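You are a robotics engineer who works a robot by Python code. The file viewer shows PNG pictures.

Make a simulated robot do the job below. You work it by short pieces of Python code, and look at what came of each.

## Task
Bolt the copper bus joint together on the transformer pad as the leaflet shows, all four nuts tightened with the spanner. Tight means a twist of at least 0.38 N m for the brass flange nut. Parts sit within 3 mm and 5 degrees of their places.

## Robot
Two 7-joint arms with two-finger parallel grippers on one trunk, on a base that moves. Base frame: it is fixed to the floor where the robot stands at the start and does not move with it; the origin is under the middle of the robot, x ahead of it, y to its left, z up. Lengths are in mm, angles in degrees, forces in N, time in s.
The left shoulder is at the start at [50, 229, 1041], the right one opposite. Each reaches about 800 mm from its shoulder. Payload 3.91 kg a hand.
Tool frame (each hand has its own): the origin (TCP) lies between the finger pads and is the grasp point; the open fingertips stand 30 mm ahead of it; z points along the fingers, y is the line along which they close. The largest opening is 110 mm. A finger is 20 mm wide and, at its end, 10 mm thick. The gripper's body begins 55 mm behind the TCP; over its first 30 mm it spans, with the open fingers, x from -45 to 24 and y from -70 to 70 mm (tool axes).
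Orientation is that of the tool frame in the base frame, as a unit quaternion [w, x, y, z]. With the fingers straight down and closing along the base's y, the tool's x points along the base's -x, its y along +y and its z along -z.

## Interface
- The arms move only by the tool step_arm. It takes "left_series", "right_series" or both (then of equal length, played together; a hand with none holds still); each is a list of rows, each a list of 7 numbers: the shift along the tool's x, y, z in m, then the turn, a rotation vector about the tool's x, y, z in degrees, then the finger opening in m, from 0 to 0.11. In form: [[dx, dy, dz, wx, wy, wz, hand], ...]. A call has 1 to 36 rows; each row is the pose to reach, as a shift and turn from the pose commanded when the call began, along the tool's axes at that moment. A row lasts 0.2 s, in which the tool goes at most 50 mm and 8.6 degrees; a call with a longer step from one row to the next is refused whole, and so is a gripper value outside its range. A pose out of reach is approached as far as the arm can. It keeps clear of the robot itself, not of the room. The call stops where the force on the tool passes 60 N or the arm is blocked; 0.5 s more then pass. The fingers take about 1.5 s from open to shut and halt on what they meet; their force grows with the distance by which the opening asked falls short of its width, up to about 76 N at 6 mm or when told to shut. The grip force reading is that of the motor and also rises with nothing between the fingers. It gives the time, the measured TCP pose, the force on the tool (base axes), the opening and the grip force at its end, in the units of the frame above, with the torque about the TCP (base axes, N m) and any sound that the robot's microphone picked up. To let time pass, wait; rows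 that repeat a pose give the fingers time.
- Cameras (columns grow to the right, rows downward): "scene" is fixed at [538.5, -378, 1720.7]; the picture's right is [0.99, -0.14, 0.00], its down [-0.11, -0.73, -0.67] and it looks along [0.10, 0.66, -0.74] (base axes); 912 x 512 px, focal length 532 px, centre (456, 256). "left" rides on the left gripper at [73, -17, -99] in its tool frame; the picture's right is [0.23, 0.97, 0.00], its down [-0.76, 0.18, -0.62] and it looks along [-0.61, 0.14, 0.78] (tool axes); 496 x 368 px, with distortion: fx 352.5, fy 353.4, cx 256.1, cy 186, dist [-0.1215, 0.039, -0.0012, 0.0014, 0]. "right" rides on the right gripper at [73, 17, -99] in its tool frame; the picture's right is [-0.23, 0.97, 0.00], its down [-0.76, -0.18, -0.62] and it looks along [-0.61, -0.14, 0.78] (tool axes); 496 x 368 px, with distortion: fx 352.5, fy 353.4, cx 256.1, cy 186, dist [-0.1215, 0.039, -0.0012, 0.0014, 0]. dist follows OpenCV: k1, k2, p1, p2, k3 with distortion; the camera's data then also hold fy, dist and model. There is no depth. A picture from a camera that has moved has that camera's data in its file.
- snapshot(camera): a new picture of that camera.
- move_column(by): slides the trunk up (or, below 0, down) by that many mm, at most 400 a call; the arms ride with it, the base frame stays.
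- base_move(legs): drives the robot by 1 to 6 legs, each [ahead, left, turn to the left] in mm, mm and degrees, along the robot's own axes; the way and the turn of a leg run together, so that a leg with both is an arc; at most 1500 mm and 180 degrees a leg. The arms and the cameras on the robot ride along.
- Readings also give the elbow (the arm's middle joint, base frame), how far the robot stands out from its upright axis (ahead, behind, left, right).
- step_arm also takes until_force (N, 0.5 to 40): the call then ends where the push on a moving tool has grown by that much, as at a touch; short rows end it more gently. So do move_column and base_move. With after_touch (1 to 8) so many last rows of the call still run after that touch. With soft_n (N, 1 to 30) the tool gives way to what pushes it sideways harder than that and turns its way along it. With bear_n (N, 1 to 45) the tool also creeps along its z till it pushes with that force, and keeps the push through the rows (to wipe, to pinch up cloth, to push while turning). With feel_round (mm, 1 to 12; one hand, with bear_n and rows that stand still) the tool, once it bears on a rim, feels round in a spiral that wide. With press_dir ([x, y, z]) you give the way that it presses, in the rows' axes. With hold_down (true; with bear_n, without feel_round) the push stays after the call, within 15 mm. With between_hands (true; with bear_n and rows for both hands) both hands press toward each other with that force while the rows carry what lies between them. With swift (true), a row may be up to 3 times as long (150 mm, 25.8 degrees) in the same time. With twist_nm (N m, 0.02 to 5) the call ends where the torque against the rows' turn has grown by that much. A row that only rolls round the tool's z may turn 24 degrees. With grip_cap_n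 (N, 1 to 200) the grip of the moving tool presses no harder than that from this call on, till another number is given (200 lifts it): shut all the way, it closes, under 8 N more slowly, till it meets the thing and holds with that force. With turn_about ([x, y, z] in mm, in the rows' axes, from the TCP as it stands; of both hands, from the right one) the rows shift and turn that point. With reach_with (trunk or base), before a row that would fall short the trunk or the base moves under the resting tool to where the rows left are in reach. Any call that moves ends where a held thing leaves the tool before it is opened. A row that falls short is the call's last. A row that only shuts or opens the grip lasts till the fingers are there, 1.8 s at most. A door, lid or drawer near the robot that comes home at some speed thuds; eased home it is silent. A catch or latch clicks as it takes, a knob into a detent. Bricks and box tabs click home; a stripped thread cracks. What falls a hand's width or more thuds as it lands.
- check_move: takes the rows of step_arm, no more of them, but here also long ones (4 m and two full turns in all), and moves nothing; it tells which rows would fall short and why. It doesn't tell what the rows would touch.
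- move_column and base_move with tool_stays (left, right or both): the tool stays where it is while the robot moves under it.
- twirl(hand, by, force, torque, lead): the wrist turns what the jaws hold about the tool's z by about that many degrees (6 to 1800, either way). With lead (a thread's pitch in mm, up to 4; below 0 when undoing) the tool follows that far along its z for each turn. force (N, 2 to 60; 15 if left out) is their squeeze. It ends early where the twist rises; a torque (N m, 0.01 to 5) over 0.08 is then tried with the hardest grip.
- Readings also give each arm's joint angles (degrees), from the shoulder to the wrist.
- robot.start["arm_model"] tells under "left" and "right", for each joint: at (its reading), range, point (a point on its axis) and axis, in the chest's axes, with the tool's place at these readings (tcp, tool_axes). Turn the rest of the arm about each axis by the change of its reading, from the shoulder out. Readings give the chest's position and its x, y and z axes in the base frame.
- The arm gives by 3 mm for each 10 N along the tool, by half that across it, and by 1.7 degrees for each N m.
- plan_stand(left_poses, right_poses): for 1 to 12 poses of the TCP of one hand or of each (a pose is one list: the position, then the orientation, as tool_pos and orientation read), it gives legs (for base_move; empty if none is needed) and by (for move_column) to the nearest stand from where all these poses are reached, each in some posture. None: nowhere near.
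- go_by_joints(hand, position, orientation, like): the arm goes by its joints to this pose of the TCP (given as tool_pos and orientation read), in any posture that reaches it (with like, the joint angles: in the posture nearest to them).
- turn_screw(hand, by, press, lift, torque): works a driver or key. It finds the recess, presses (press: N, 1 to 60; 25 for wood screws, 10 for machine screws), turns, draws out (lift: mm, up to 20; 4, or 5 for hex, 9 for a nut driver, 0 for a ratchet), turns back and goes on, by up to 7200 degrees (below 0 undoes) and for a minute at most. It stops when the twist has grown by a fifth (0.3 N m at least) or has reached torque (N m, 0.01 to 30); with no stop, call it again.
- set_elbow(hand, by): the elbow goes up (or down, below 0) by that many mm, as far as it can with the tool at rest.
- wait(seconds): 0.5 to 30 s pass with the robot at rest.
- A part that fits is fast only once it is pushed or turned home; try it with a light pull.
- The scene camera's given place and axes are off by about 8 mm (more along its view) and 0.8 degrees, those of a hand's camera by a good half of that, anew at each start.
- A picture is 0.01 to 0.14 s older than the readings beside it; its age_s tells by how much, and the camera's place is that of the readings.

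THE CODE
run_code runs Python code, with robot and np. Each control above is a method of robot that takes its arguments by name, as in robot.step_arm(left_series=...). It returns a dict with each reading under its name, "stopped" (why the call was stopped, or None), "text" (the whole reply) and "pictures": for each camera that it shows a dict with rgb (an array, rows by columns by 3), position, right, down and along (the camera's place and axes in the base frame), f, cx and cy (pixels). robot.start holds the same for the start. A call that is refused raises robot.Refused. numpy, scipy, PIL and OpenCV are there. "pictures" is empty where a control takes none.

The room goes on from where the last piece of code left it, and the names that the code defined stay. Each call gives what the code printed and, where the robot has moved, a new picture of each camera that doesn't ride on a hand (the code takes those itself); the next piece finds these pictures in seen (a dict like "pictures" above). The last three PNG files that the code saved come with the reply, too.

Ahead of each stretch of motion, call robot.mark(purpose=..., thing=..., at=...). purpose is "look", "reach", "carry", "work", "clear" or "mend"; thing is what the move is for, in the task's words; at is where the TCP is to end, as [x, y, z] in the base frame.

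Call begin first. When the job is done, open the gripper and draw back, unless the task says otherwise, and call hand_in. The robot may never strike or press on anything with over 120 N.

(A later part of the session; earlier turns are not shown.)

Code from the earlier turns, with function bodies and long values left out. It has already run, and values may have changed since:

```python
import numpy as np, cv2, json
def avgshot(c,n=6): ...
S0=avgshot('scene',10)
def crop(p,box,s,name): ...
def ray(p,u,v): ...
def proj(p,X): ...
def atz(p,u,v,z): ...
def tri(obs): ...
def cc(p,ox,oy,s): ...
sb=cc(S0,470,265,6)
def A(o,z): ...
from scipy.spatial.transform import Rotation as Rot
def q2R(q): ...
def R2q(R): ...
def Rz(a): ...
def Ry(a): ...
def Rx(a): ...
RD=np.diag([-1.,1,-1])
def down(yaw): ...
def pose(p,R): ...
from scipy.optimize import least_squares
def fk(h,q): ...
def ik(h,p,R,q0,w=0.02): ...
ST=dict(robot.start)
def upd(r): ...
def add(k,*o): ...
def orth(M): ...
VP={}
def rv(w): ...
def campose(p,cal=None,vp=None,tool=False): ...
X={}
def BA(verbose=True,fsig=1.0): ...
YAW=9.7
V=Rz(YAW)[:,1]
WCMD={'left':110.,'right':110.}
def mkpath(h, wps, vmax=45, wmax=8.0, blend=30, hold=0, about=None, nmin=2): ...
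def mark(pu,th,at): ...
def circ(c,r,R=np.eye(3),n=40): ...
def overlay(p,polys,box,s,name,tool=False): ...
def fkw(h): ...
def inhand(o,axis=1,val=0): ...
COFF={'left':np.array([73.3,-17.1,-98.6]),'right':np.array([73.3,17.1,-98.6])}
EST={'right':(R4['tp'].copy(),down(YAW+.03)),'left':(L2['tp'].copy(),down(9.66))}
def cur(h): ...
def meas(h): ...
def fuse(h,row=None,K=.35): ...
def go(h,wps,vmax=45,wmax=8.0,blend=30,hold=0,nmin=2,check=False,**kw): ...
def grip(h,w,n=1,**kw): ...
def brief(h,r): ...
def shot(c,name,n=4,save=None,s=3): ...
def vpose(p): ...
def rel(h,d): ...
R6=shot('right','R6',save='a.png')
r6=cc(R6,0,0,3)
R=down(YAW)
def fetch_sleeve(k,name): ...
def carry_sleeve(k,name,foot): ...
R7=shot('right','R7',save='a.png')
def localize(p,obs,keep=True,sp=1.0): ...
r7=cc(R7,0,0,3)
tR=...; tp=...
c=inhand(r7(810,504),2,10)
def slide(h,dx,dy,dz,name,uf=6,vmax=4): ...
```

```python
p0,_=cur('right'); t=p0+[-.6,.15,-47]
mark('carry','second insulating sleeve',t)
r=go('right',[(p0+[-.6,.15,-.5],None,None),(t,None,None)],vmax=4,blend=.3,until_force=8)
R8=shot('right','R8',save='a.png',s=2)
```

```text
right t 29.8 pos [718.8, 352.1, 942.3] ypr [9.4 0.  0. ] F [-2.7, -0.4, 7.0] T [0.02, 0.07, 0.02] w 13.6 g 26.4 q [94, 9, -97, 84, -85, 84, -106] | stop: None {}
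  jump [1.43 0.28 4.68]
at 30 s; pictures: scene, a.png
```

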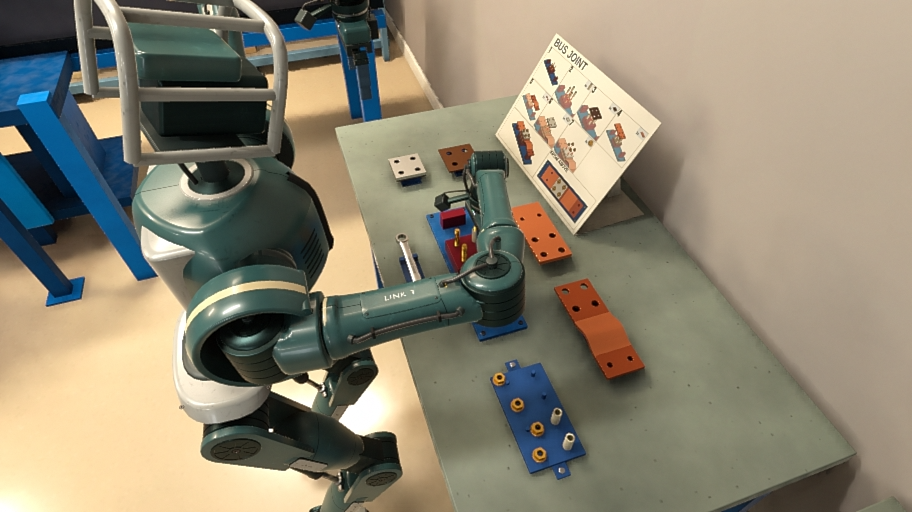

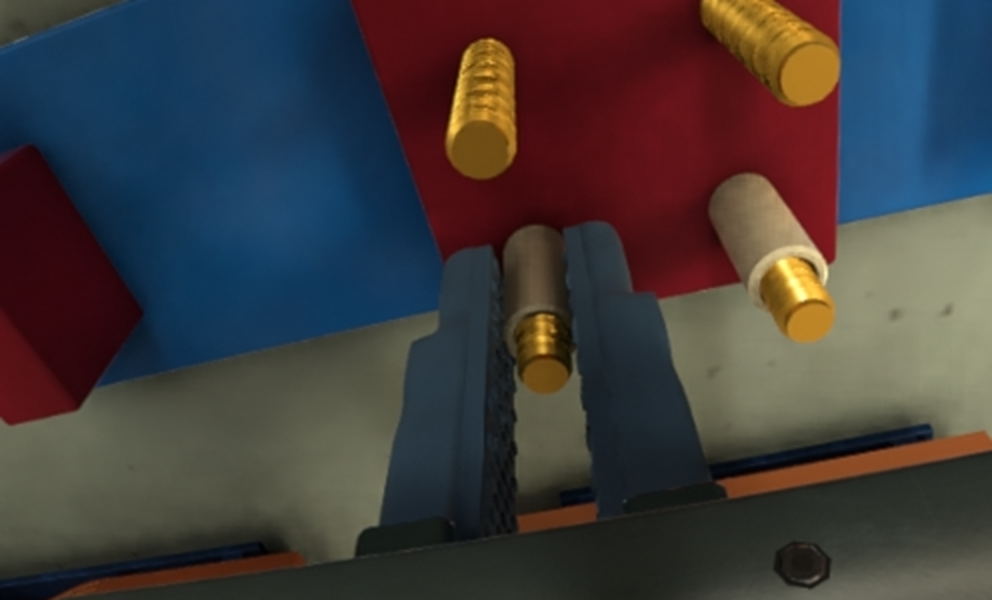

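```python
def resync(h):
    r=upd(robot.snapshot(camera=h)); p=r['pictures'][h]; pm,Rm=meas(h)
    EST[h]=((pm+p['position']-Rm@COFF[h])/2,Rm); print('sync',EST[h][0])
def fetch_sleeve(k,name):
    p0,_=cur('right'); t=np.r_[X[k][:2],910.5]
    mark('clear',name[0],np.r_[p0[:2],1000]); grip('right',28); resync('right'); p0,_=cur('right')
    shot('right','tmp',n=2,save='b.png',s=2)
    mark('reach',name[1],t)
    go('right',[(np.r_[p0[:2],1005],R,None),(np.r_[t[:2],985],R,None),(t,R,None)],blend=25)
    grip('right',0,grip_cap_n=30); resync('right')
fetch_sleeve('sl3',['second insulating sleeve','third insulating sleeve'])
assert 12<ST['right_width']<15
carry_sleeve('stNL','third insulating sleeve',np.array([-.8,0,42.5]))
R9=shot('right','R9',save='a.png')
```

```text
right t 30.8 pos [718.9, 352.0, 942.3] ypr [9.4 0.  0. ] F [-0.6, -1.2, 0.2] T [0.0, -0.02, 0.01] w 28.3 g 0.0 q [94, 9, -97, 84, -85, 84, -106] | stop: None {'right_mean force': [0.2, 0.13, 0.0]}
sync [718.9  352.65 941.3 ]
right t 33.9 pos [776.4, -12.6, 908.5] ypr [ 9.87  0.12 -0.1 ] F [-0.4, -0.5, -0.1] T [0.0, 0.01, -0.04] w 28.3 g 0.1 q [92, 64, -101, 100, -90, 81, -145] | stop: None {}
right t 35.0 pos [776.4, -12.6, 908.4] ypr [ 9.87  0.12 -0.1 ] F [-0.1, -0.4, 0.1] T [0.0, 0.03, 0.02] w 13.5 g 24.7 q [92, 64, -101, 100, -91, 81, -145] | stop: None {'right_mean force': [0.27, -0.08, 0.15]}
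sync [777.03 -13.05 908.04]
right t 38.0 pos [670.4, 389.2, 996.2] ypr [ 9.76 -0.12  0.1 ] F [0.0, -0.7, 0.0] T [0.0, -0.01, 0.0] w 13.4 g 24.2 q [100, 3, -93, 85, -80, 88, -98] | stop: None {}
at 38 s; pictures: scene, b.png, a.png
```

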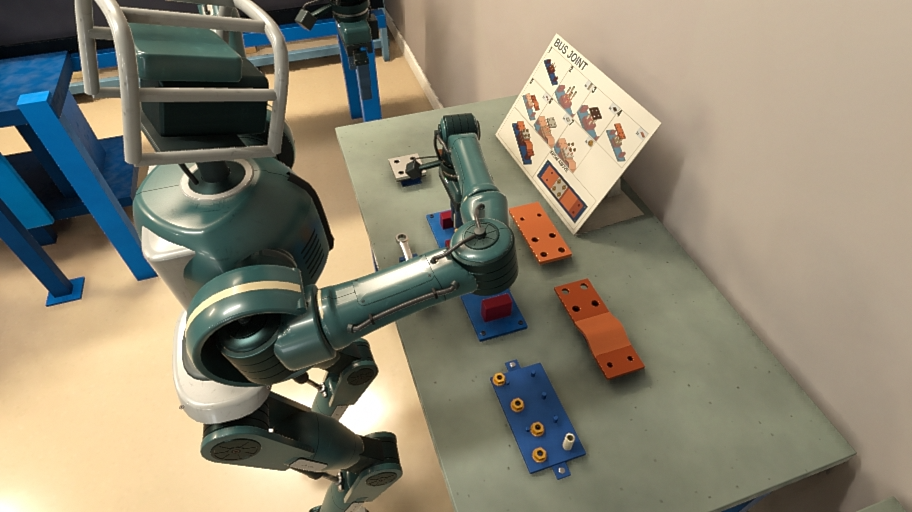

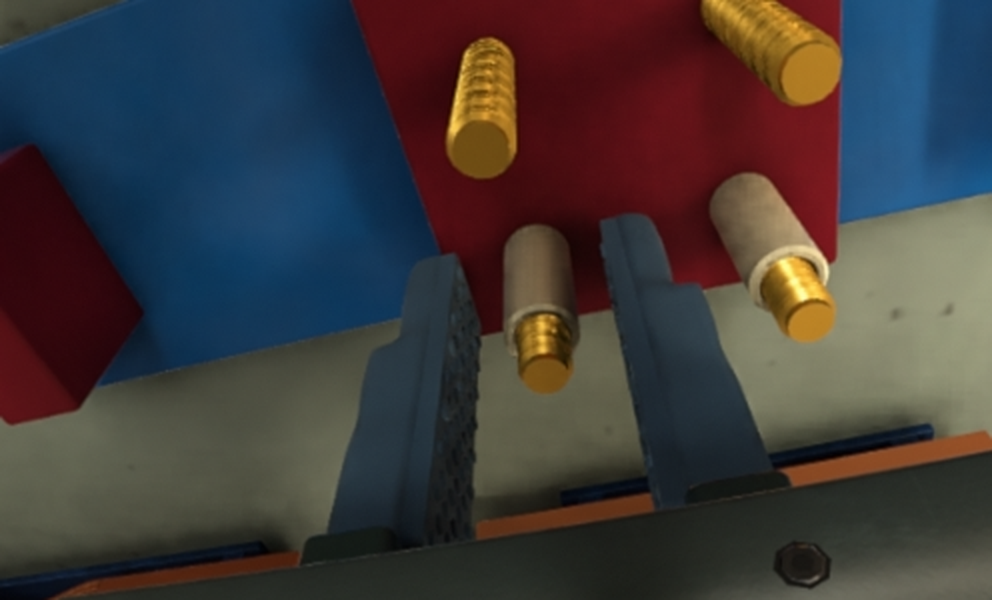

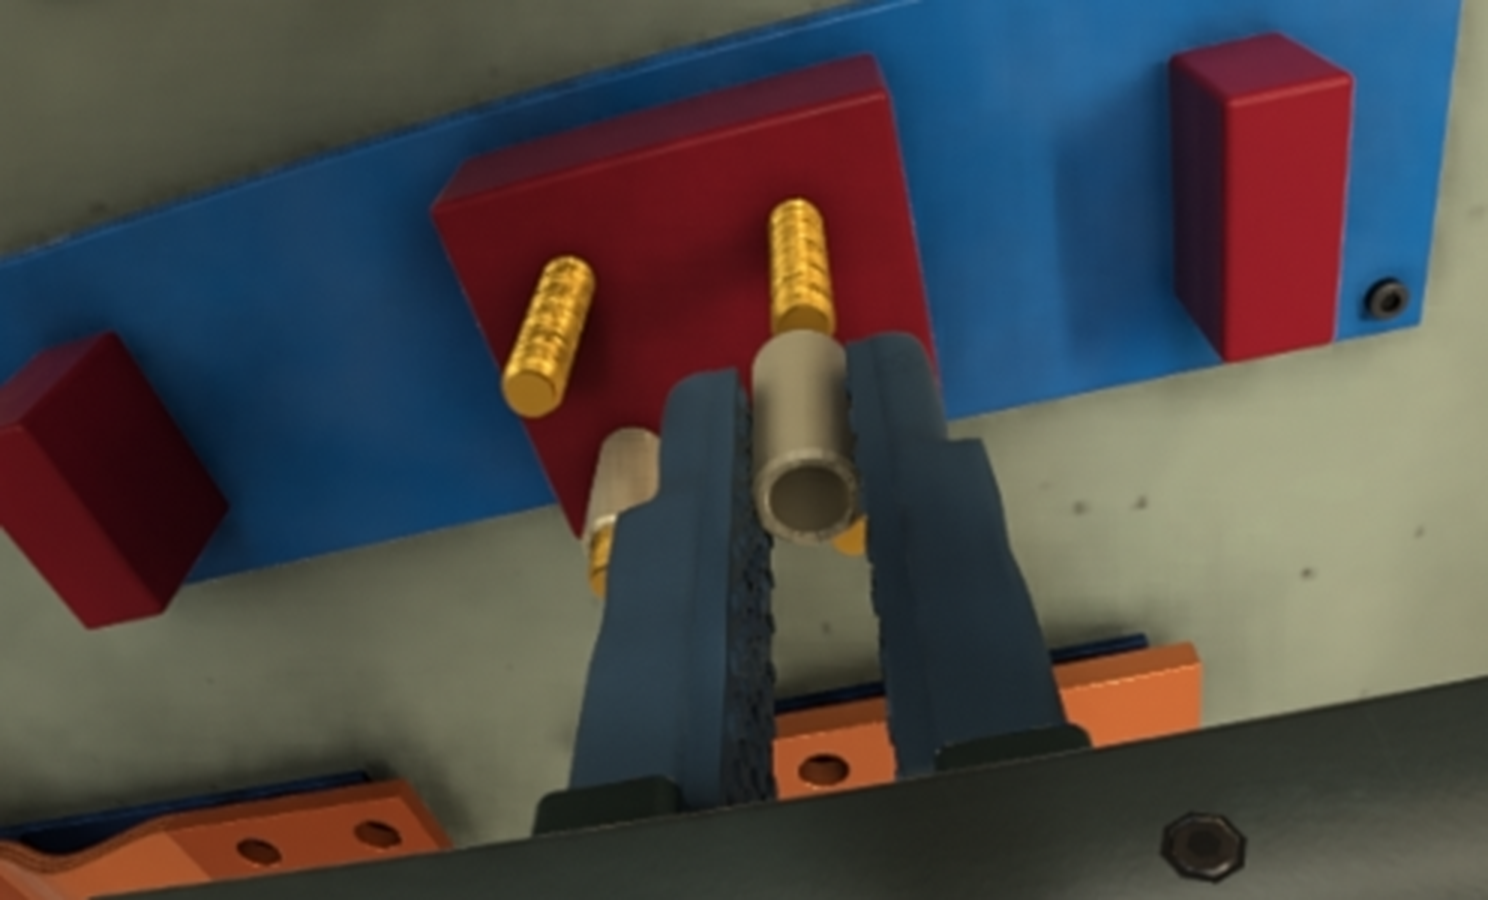

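```python
r9=cc(R9,0,0,3)
tp,tR=localize(R9,[('stNR',r9(531,394)),('scrFL',r9(1389,300)),('lkNL',r9(378,834)),('lkNR',r9(259,851)),('barNL',r9(823,770))])
s=tR.T@(X['stNL']-tp); c=inhand(r9(807,496),2,9.3); print(s,c)
d=s-c+[.15,0,0]
assert np.abs(d[:2]).max()<3
r=slide('right',d[0],d[1],s[2]-41.3+46.5,'third insulating sleeve',uf=9)
shot('right','tmp',save='a.png',s=2);
```

```text
loc [ 0.15  0.11  0.9  -0.04 -0.07 -0.02] res px [ 0.  -0.2 -0.1  0.2 -0.   0.3 -0.2  0.1  0.3 -0. ]
[ 1.02  0.81 53.63] [ 1.   -0.22  9.3 ]
right t 42.2 pos [669.9, 390.8, 940.2] ypr [ 9.87 -0.12  0.1 ] F [-0.4, -0.9, 0.1] T [0.02, 0.0, 0.0] w 13.4 g 24.2 q [94, 2, -97, 86, -85, 83, -97] | stop: stopped in row 17 (right hand): the force on the tool changed by as much as was asked; the commanded pose now lies on the row's line, as far along as the tool got {'stopped in row 17 (right hand)': "the force on the tool changed by as much as was asked; the commanded pose now lies on the row's line, as far along as the tool got"}
at 42 s; pictures: scene, a.png
```

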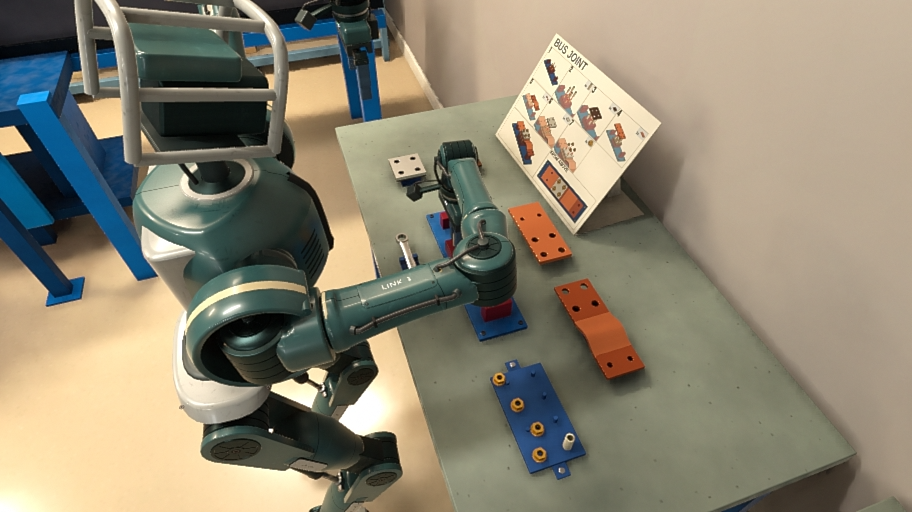

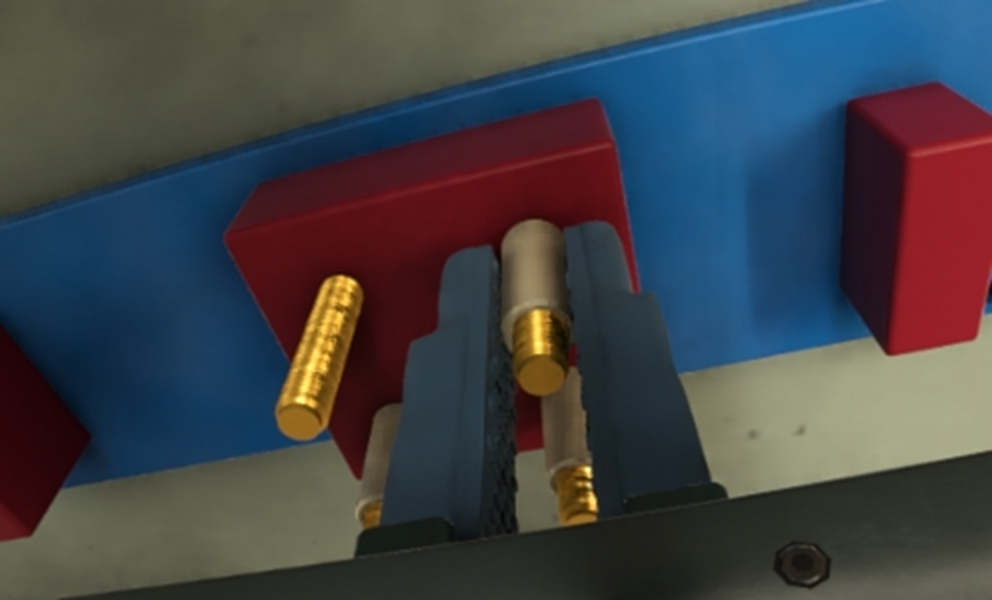

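```python
def brief(h,r):
    R=q2R(ST[h+'_orientation']); e=Rot.from_matrix(R@RD.T).as_euler('ZYX',degrees=True)
    extra={k:v for k,v in r.items() if k not in robot.start and 'joints allow' not in k and not k.startswith('stopped') and not k.startswith('left' if h=='right' else 'right')}
    print(h,'t',r.get('t'),'pos',r[h+'_tool_pos'],'ypr',e,'F',r[h+'_force'],'T',r[h+'_ft_torque'],'w',r[h+'_width'],'g',r[h+'_finger_force'],'q',np.round(r[h+'_joint angles']).astype(int).tolist(),'| stop:',r['stopped'],extra)
fetch_sleeve('sl4',['third insulating sleeve','fourth insulating sleeve'])
assert 12<ST['right_width']<15
zs=EST['right'][0][2]-899.3
carry_sleeve('stNR','fourth insulating sleeve',np.array([0,0,42.]))
R10=shot('right','R10',save='a.png')
```

```text
right t 42.7 pos [669.9, 390.7, 940.2] ypr [ 9.87 -0.12  0.1 ] F [0.1, 0.8, 0.3] T [-0.03, 0.0, 0.0] w 28.6 g 0.0 q [94, 3, -97, 86, -85, 83, -97] | stop: None {'right_mean force': [-0.07, -0.12, 0.36]}
sync [670.21 390.42 940.31]
right t 46.1 pos [781.2, -57.3, 910.0] ypr [ 9.52 -0.22 -0.13] F [-0.7, 0.6, -0.7] T [0.02, -0.03, -0.01] w 28.6 g 0.0 q [92, 69, -100, 97, -90, 82, -152] | stop: None {}
  jump [-3.79  0.71 -0.5 ]
right t 47.3 pos [781.2, -57.3, 910.0] ypr [ 9.52 -0.22 -0.13] F [-0.1, 0.6, 0.5] T [0.01, 0.0, -0.01] w 13.4 g 26.2 q [92, 69, -100, 97, -90, 82, -152] | stop: None {'right_mean force': [-0.27, 0.02, 0.01]}
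sync [781.41 -57.6  910.01]
right t 50.3 pos [679.2, 344.6, 995.8] ypr [9.87 0.11 0.01] F [-0.1, 0.4, -0.1] T [0.03, 0.01, -0.02] w 13.4 g 25.9 q [100, 11, -93, 92, -80, 88, -99] | stop: None {}
at 50 s; pictures: scene, b.png, a.png
```

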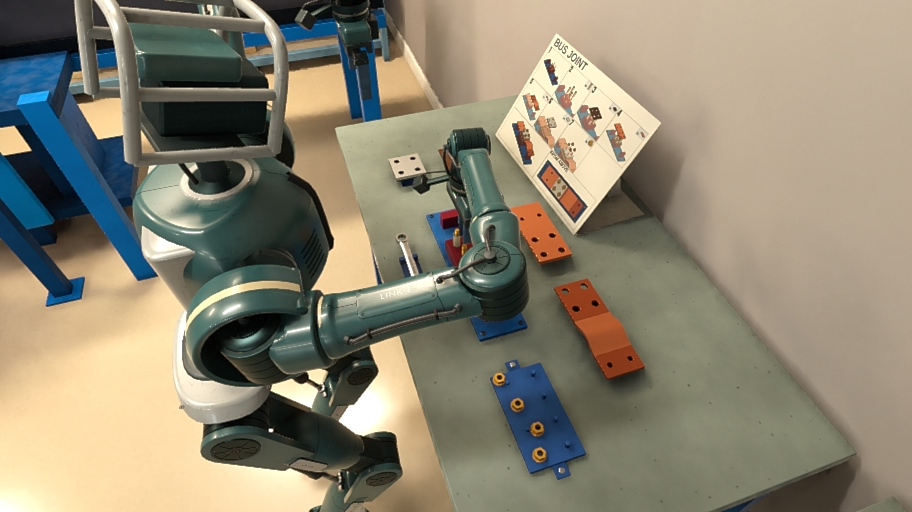

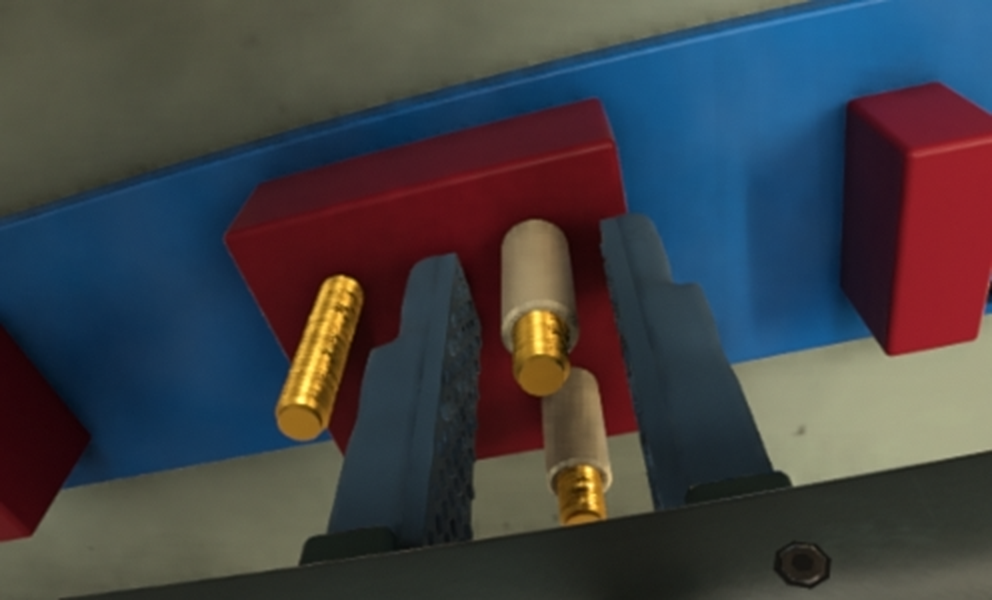

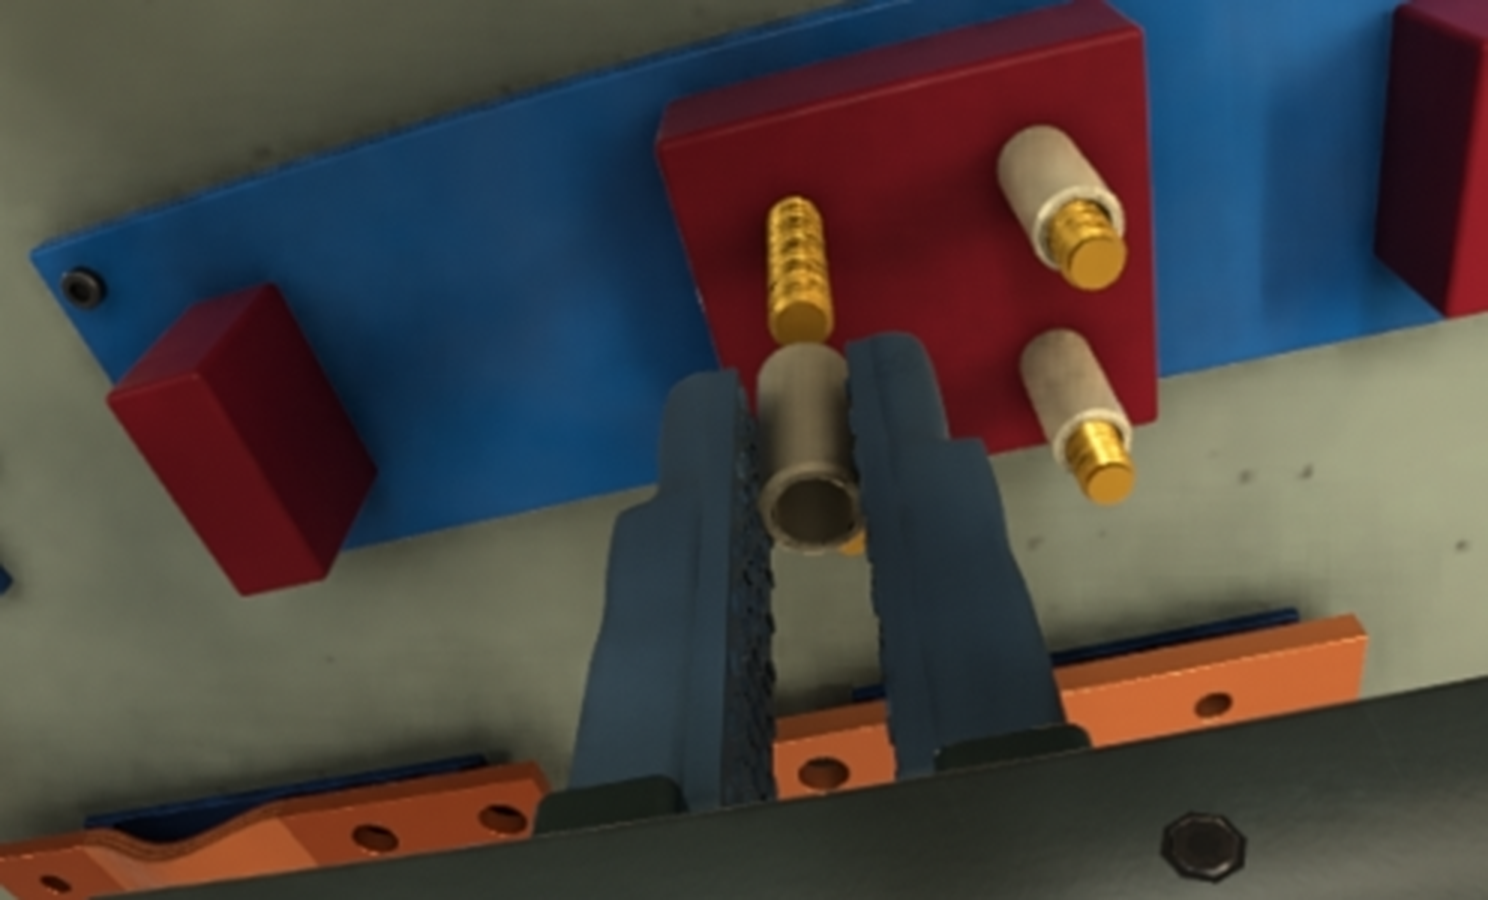

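```python
r10=cc(R10,0,0,3)
tp,tR=localize(R10,[('stNL',r10(1096,263)),('stFL',r10(1109,484)),('scrNR',r10(80,290)),('lkNL',r10(502,819)),('lkNR',r10(375,837)),('barNR',r10(823,773)),('barsN',r10(1213,704)),('lksN',r10(55,884))])
s=tR.T@(X['stNR']-tp); c=inhand(r10(811,508),2,11.5); print(s,c)
overlay(R10,[circ(c,7.25),circ(c,5.25),circ(c+[0,0,32],7.25),circ(s,4.2)],(220,90,320,200),9,'a.png',tool=True)
```

```text
loc [ 0.2   0.05 -0.08  0.14 -0.08 -0.19] res px [ 0.1 -0.1 -0.1  0.   0.6 -0.5  0.2  0.2 -0.5  0.3 -0.3  0.3  0.   0.4
 -0.1 -0.5]
[ 2.01  0.41 52.71] [-2.52 -0.4  11.5 ]
at 50 s; pictures: a.png
```

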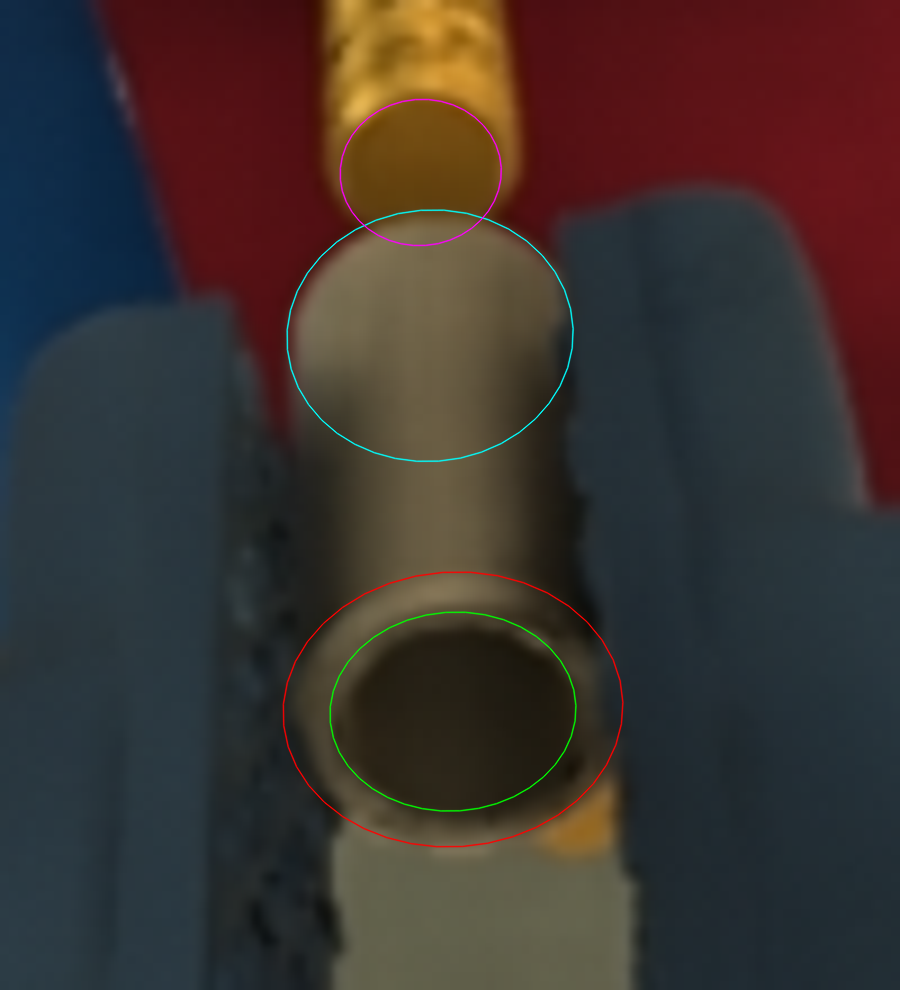

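```python
r=slide('right',4.6,.7,56,'fourth insulating sleeve',uf=9)
shot('right','tmp',save='a.png',s=2);
```

```text
right t 53.9 pos [675.4, 345.2, 941.6] ypr [ 9.76 -0.01  0.11] F [-0.2, -2.1, 9.2] T [-0.03, -0.06, -0.02] w 13.4 g 25.3 q [95, 11, -97, 94, -86, 83, -98] | stop: None {}
at 54 s; pictures: scene, a.png
```

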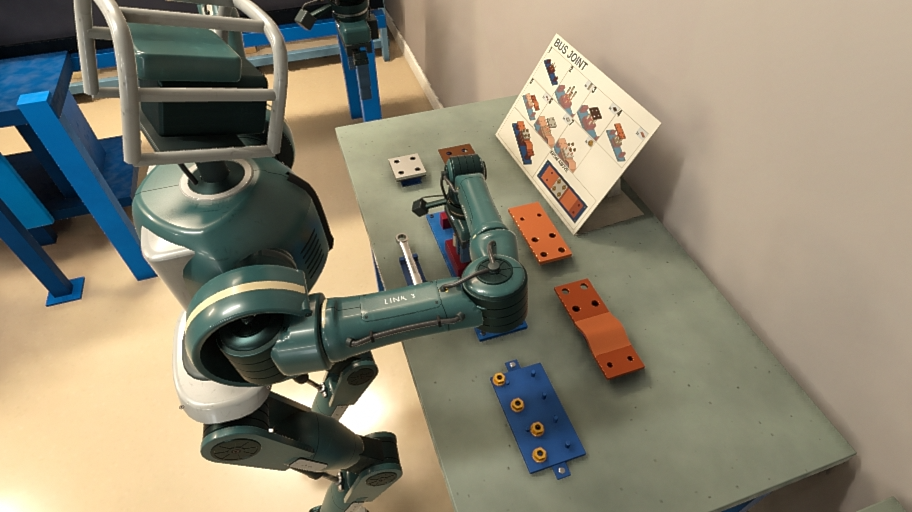

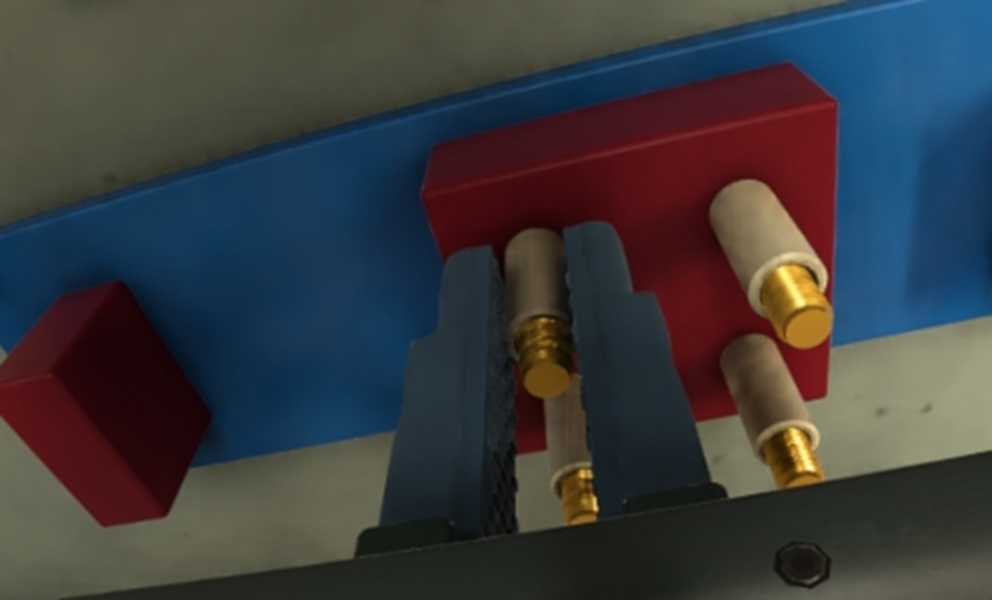

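```python
BA(False)
def ctr(pre): return np.mean([X[pre+s] for s in ['NL','FL','NR','FR']],0)
def yawof(pre):
    a=X[pre+'FL']+X[pre+'FR']-X[pre+'NL']-X[pre+'NR']; b=X[pre+'FL']-X[pre+'FR']+X[pre+'NL']-X[pre+'NR']
    return np.degrees([np.arctan2(a[1],a[0]),np.arctan2(-b[0],b[1])]),np.linalg.norm(a)/2,np.linalg.norm(b)/2
for pre in ['st','br','brc','ste','bar','lk']: print(pre,ctr(pre),yawof(pre))
RL=down(YAW+90); RR=down(YAW-90)
tb=np.r_[ctr('brc')[:2],960]
go('left',[(tb+[0,0,60],RL,110),(tb,RL,110)],check=True)
tl=np.r_[(ctr('lk')-122*V)[:2],1030]
p0,_=cur('right')
go('right',[(np.r_[p0[:2],1020],R,28),(tl,RR,100)],check=True)
```

```text
S0 rms 0.17 [('scrFL', array([-1. ,  0.3]))] 
L0 rms 0.14 [] [ 0.37 -0.04  0.16 -0.01 -0.09 -0.01]
R0 rms 0.16 [] [ 0.05 -0.11 -0.25 -0.02  0.02 -0.  ]
R1 rms 0.17 [] [ 0.07 -0.06  0.35  0.02 -0.03  0.02]
R2 rms 0.21 [('blkNL', array([-0.3, -0.8]))] [-0.33  0.05 -0.02  0.02  0.03 -0.  ]
R10 rms 0.2 [] [ 0.13 -0.03 -0.1   0.1  -0.01 -0.14]
R3 rms 0.21 [] [-0.15 -0.27  0.21 -0.05  0.01  0.04]
L1 rms 0.11 [] [ 0.2   0.14  0.11  0.02 -0.03  0.02]
L2 rms 0.13 [] [-0.31 -0.07 -0.34 -0.01  0.12 -0.  ]
R5 rms 0.14 [] [-0.21  0.12 -0.55  0.02  0.02 -0.  ]
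R9 rms 0.12 [] [ 0.15 -0.01  0.47 -0.02 -0.06  0.01]
R4 rms 0.19 [] [-0.18 -0.06 -0.2  -0.02  0.01  0.05]
R6 rms 0.1 [] [ 0.27  0.04 -0.07  0.01  0.01 -0.01]
R7 rms 0.16 [] [-0.07  0.33  0.18 -0.03 -0.02 -0.01]
r [ 0.8 -0.4] r [ 0.1 -0.2] r [0.4 0.4] r [-0.1 -0.8] r [-0.1 -0.3] r [0.  0.8] r [-0.7  0.2] r [-0.3  0. ] r [-0.2  0.6] l [-0.1 -0.2] l [-0.4  0.5] l [ 0.5 -0.5] l [ 0.1 -0.2] 
{'left': array([ 0.18,  1.8 , -0.04, -0.35,  0.47, -0.34]), 'right': array([ 3.78, -4.14,  1.34, -0.47, -0.1 ,  0.64]), 'scene': array([ 4.89, -6.68,  3.44,  0.19,  0.61, -0.04])} [ 9.5  55.51 29.97]
sd [0.48 0.37 0.94 0.09 0.08 0.08 0.49 0.24 0.96 0.07 0.06 0.07 2.27 1.68
 2.8  0.13 0.12 0.09 0.15 0.23 0.67]
st [694.75 371.72 942.3 ] (array([ 9.66, 10.03]), np.float64(42.05530007055266), np.float64(46.059819494909625))
br [727.16 712.2  882.89] (array([ 9.75, 10.39]), np.float64(42.89104438184383), np.float64(45.99694133583999))
brc [727.26 712.34 881.99] (array([10.23, 10.01]), np.float64(88.08471056389513), np.float64(95.25555141412262))
ste [589.33 688.59 889.65] (array([9.71, 9.6 ]), np.float64(42.22143489553653), np.float64(46.32007881488647))
bar [867.3  371.27 888.29] (array([10.06,  9.99]), np.float64(42.28268938634779), np.float64(45.952865893159924))
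lk [893.12 223.28 886.39] (array([ 9.65, 10.  ]), np.float64(41.93489903559405), np.float64(46.35762425140246))
15 every row is in reach
15 every row is in reach
at 54 s; pictures: scene
```

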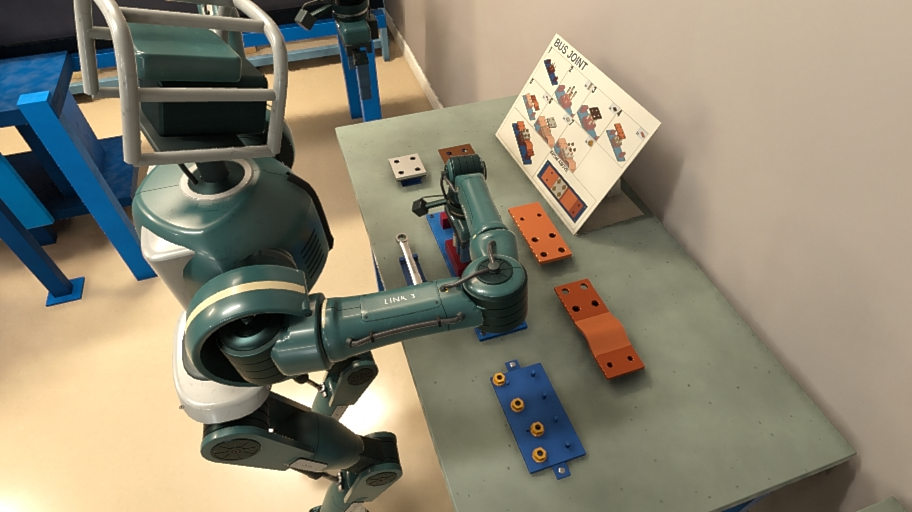

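```python
YAW=9.85; U=Rz(YAW)[:,0]; V=Rz(YAW)[:,1]; RL=down(YAW+90); RR=down(YAW-90); R=down(YAW)
def go2(wl,wr,kl={},kr={},check=False):
    a=mkpath('left',wl,**kl); b=mkpath('right',wr,**kr); n=max(len(a),len(b))
    a=mkpath('left',wl,nmin=n,**kl); b=mkpath('right',wr,nmin=n,**kr)
    if check: print(n,robot.check_move(left_series=a,right_series=b)['text']); return
    r=upd(robot.step_arm(left_series=a,right_series=b))
    for h,rows in(('left',a),('right',b)):
        WCMD[h]=rows[-1][6]*1000; brief(h,r); fuse(h,None if r['stopped'] else rows[-1])
    return r
print(atz(campose(S0),495,134,860),atz(campose(S0),574,234,860))
mark('clear','fourth insulating sleeve',np.r_[p0[:2],1020]); grip('right',28); resync('right'); p0,_=cur('right')
mark('reach','brown insulating plate',tb)
go2([(tb+[0,0,60],RL,110),(tb,RL,110)],[(np.r_[p0[:2],1020],R,28),(tl,RR,100)])
L3=shot('left','L3',save='a.png'); R11=shot('right','R11',save='b.png')
```

```text
[846.12 827.95 860.  ] [946.99 419.31 860.  ]
right t 54.9 pos [675.3, 345.3, 941.5] ypr [9.87 0.22 0.13] F [-1.0, -0.3, 0.8] T [-0.03, -0.02, -0.01] w 28.6 g 0.1 q [95, 11, -97, 94, -86, 83, -98] | stop: None {'right_mean force': [-0.04, -0.01, 0.27]}
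sync [675.72 345.14 941.49]
left t 58.5 pos [726.6, 712.0, 960.6] ypr [99.98 -0.32 -0.03] F [-0.5, -0.4, -0.2] T [0.03, 0.02, -0.01] w 110.1 g 0.1 q [-53, 140, 26, 78, -51, 64, -77] | stop: None {}
right t 58.5 pos [912.8, 103.8, 1025.1] ypr [-80.51   0.1   -0.24] F [-0.6, 0.0, -0.2] T [-0.02, -0.03, 0.01] w 101.0 g 0.0 q [101, 28, -99, 53, -80, 94, -66] | stop: None {}
  jump [-0.87  0.77 -4.9 ]
at 59 s; pictures: scene, a.png, b.png
```

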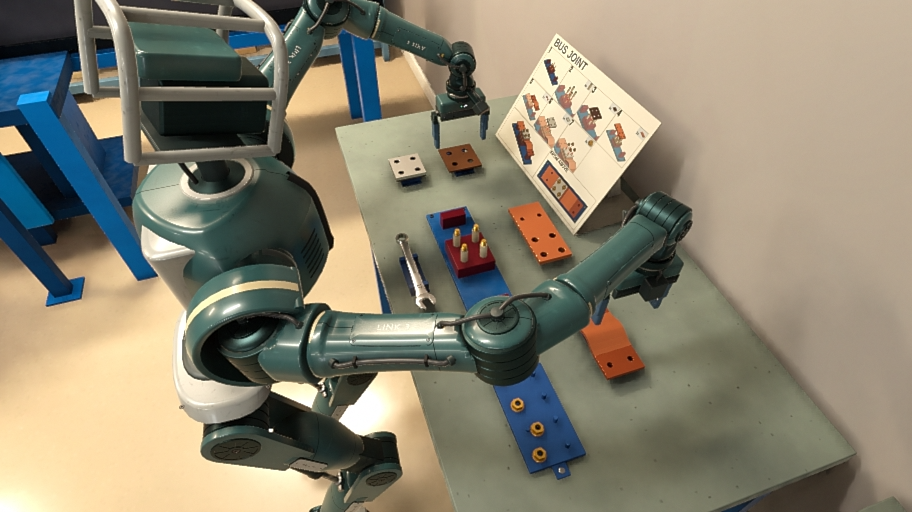

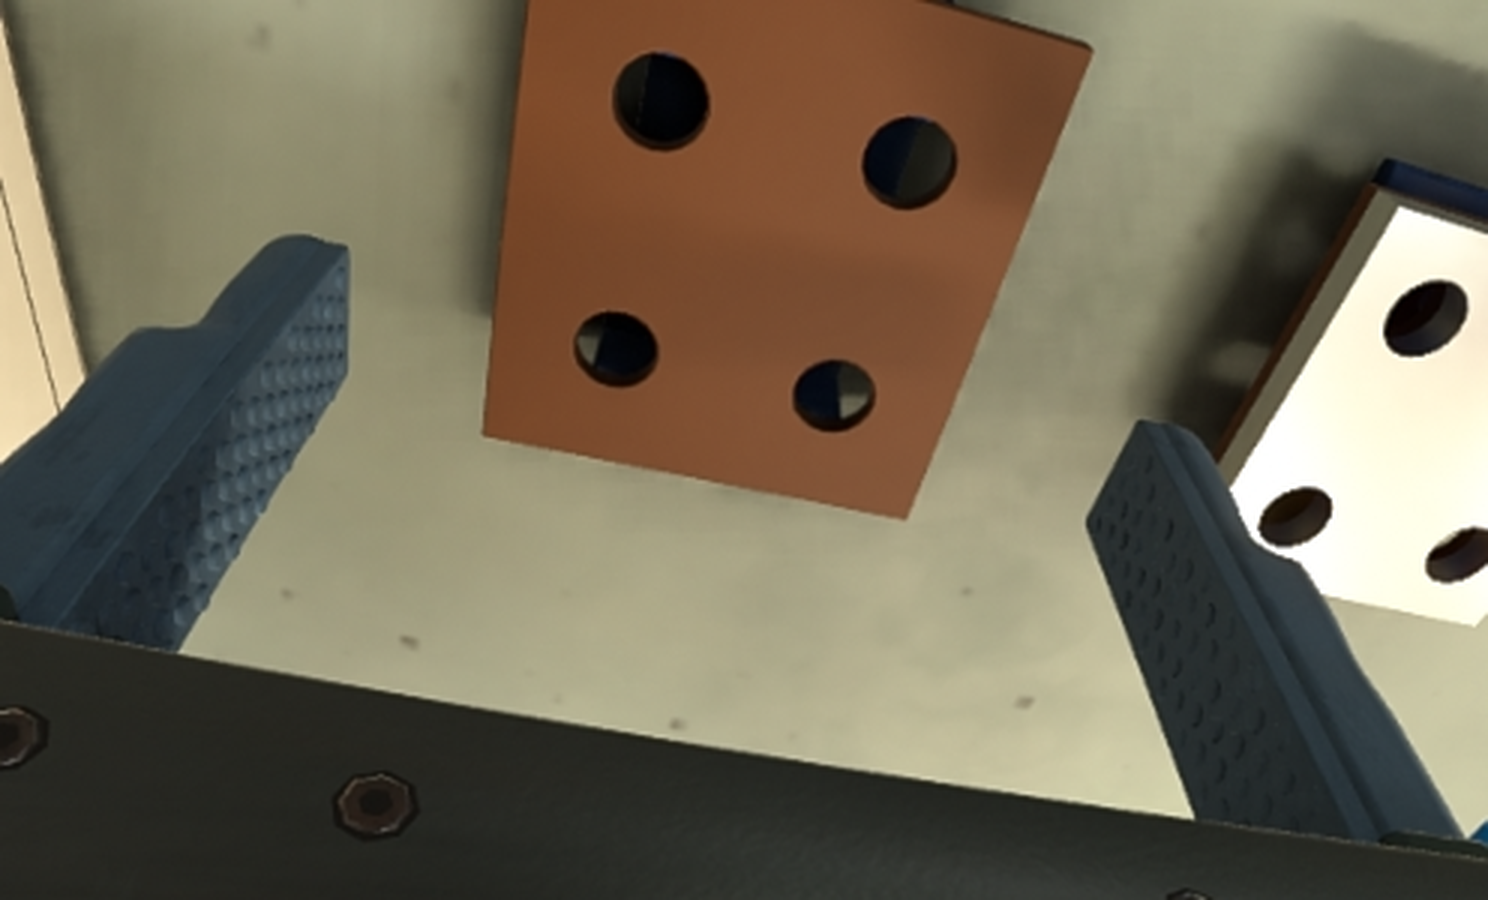

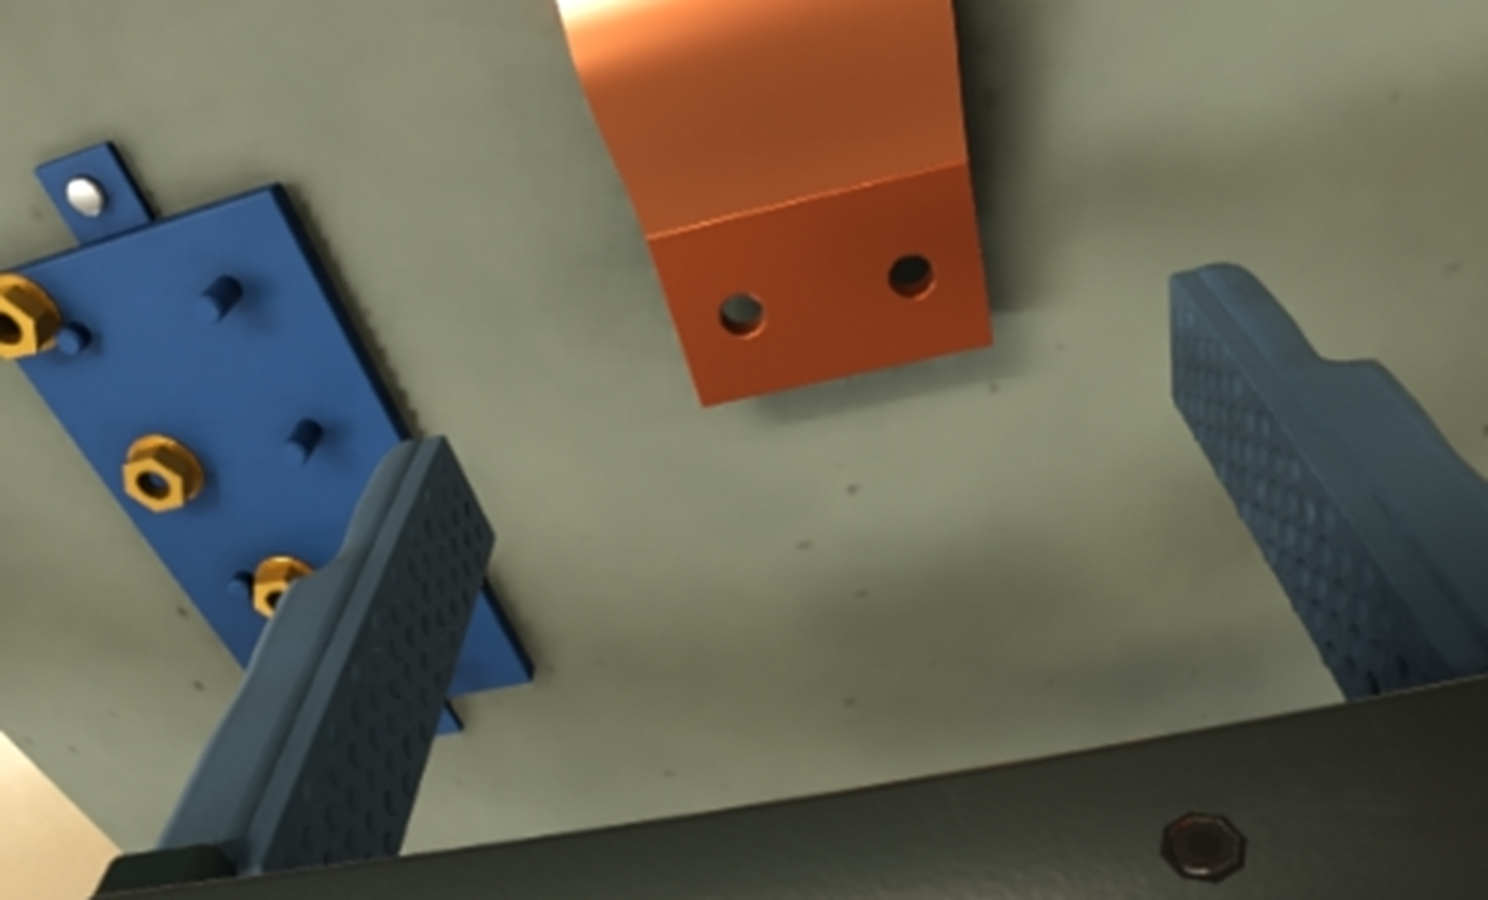

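```python
l3=cc(L3,0,0,3); r11=cc(R11,0,0,3); L3['sig']=.4; R11['sig']=.4
add('brFR',l3(661,101));add('brNR',l3(910,162));add('brFL',l3(616,349));add('brNL',l3(834,396))
add('brcFL',l3(483,434));add('brcNL',l3(907,520));add('brcNR',l3(1094,50));add('steFR',l3(1425,318));add('steFL',l3(1295,517))
add('lksN',r11(743,316));add('lksF',r11(912,277),sb(961,560));add('tb1',r11(85,197));add('nut2',r11(151,483))
add('lkcNR',r11(703,407),sb(827,682));add('lkcFR',r11(993,344),sb(1049,607))
BA(False)
for pre in ['st','br','brc','ste','bar','lk']: print(pre,ctr(pre),yawof(pre))
for k in ['lksN','lksF','lkcNR','lkcFR']: print(k,X[k])
PC=ctr('st')
def chk(h,wps):
    p0,R0_=cur(h); rows=[list((np.array(p)-p0)@R0_/1000)+list(Rot.from_matrix(R0_.T@Rr).as_rotvec(degrees=True))+[.1] for p,Rr in wps]
    print(robot.check_move(**{h+'_series':rows})['text'])
chk('left',[(tb-[0,0,55],RL),(tb+[0,0,30],RL),(PC+[0,0,45],RL),(PC-[0,0,20],RL),(PC+[0,0,45],RL),([860,415,980],RL),([860,415,905],RL)])
print(ST['left_elbow'],ST['chest position'])
```

```text
S0 rms 0.17 [('scrFL', array([-1. ,  0.4]))] 
L0 rms 0.14 [] [ 0.37 -0.02  0.19 -0.01 -0.1  -0.01]
R0 rms 0.16 [] [ 0.06 -0.13 -0.27 -0.02  0.02 -0.01]
R1 rms 0.17 [] [ 0.06 -0.06  0.37  0.03 -0.03  0.01]
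R2 rms 0.21 [('blkNL', array([-0.3, -0.8]))] [-0.35  0.04 -0.02  0.01  0.04 -0.  ]
R10 rms 0.2 [] [ 0.09  0.01 -0.07  0.1  -0.01 -0.14]
R3 rms 0.19 [] [-0.18 -0.18  0.17 -0.05  0.01  0.04]
L1 rms 0.13 [] [ 0.22  0.12  0.18  0.03 -0.04  0.02]
L2 rms 0.16 [] [-0.41 -0.15 -0.27 -0.02  0.12  0.01]
R5 rms 0.14 [] [-0.27  0.13 -0.51  0.02  0.02 -0.  ]
R9 rms 0.13 [] [ 0.13 -0.    0.51 -0.02 -0.06  0.01]
R4 rms 0.21 [] [-0.17  0.02 -0.26 -0.02  0.    0.04]
R11 rms 0.23 [] [ 0.1   0.01 -0.01 -0.    0.    0.02]
R6 rms 0.1 [] [ 0.24  0.04 -0.02  0.    0.01 -0.01]
R7 rms 0.16 [] [-0.13  0.36  0.2  -0.03 -0.02 -0.01]
L3 rms 0.16 [] [ 0.2  -0.16 -0.21 -0.02 -0.01 -0.01]
r [ 1.1 -0.5] r [ 0.3 -0.2] r [0.  0.5] r [-0.5 -0.7] r [-0.3 -0.2] r [-0.2  0.8] r [-0.5  0.2] r [-0.7  0.2] r [0.2 0.5] l [ 0.1 -0. ] l [-0.2  0.7] l [ 0.4 -0.4] l [ 0.1 -0.1] 
{'left': array([ 0.62,  1.6 , -0.56, -0.37,  0.5 , -0.32]), 'right': array([ 4.32, -4.06,  0.58, -0.48, -0.08,  0.64]), 'scene': array([ 5.07, -7.22,  3.75,  0.23,  0.56, -0.05])} [ 9.56 55.74 30.04]
sd [0.37 0.35 0.83 0.08 0.07 0.07 0.35 0.22 0.81 0.07 0.06 0.06 2.   1.38
 2.42 0.11 0.1  0.09 0.15 0.18 0.67]
st [694.11 371.75 943.23] (array([ 9.67, 10.07]), np.float64(42.017254946159), np.float64(46.02426522371695))
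br [726.12 711.75 884.43] (array([9.72, 9.92]), np.float64(41.985891574332975), np.float64(46.10312287689151))
brc [726.18 712.04 883.66] (array([10.06, 10.07]), np.float64(88.06809211549773), np.float64(95.09544194211661))
ste [588.45 688.02 891.35] (array([9.42, 9.81]), np.float64(42.003507214840944), np.float64(46.146716491690746))
bar [866.52 371.33 889.31] (array([10.06, 10.03]), np.float64(42.2431413475744), np.float64(45.93242844049607))
lk [892.43 223.42 887.3 ] (array([ 9.67, 10.01]), np.float64(41.89128085616253), np.float64(46.353601547644345))
lksN [898.58  67.   887.58]
lksF [939.59  74.29 887.66]
lkcNR [885.88  41.35 886.09]
lkcFR [959.92  55.04 887.44]
left hand would fall short: row 3, 4, 5, 6, 7 (row 3: joint 1, 2 at its end (1 is at the shoulder); short by 94.0 mm and 0.0 degrees; another posture of the arm reaches the last pose; with reach_with the robot looks for a place from which the rows are in reach)
[450.1, 707.9, 1274.6] [269.5, 251.5, 1142.1]
at 59 s; pictures: scene
```

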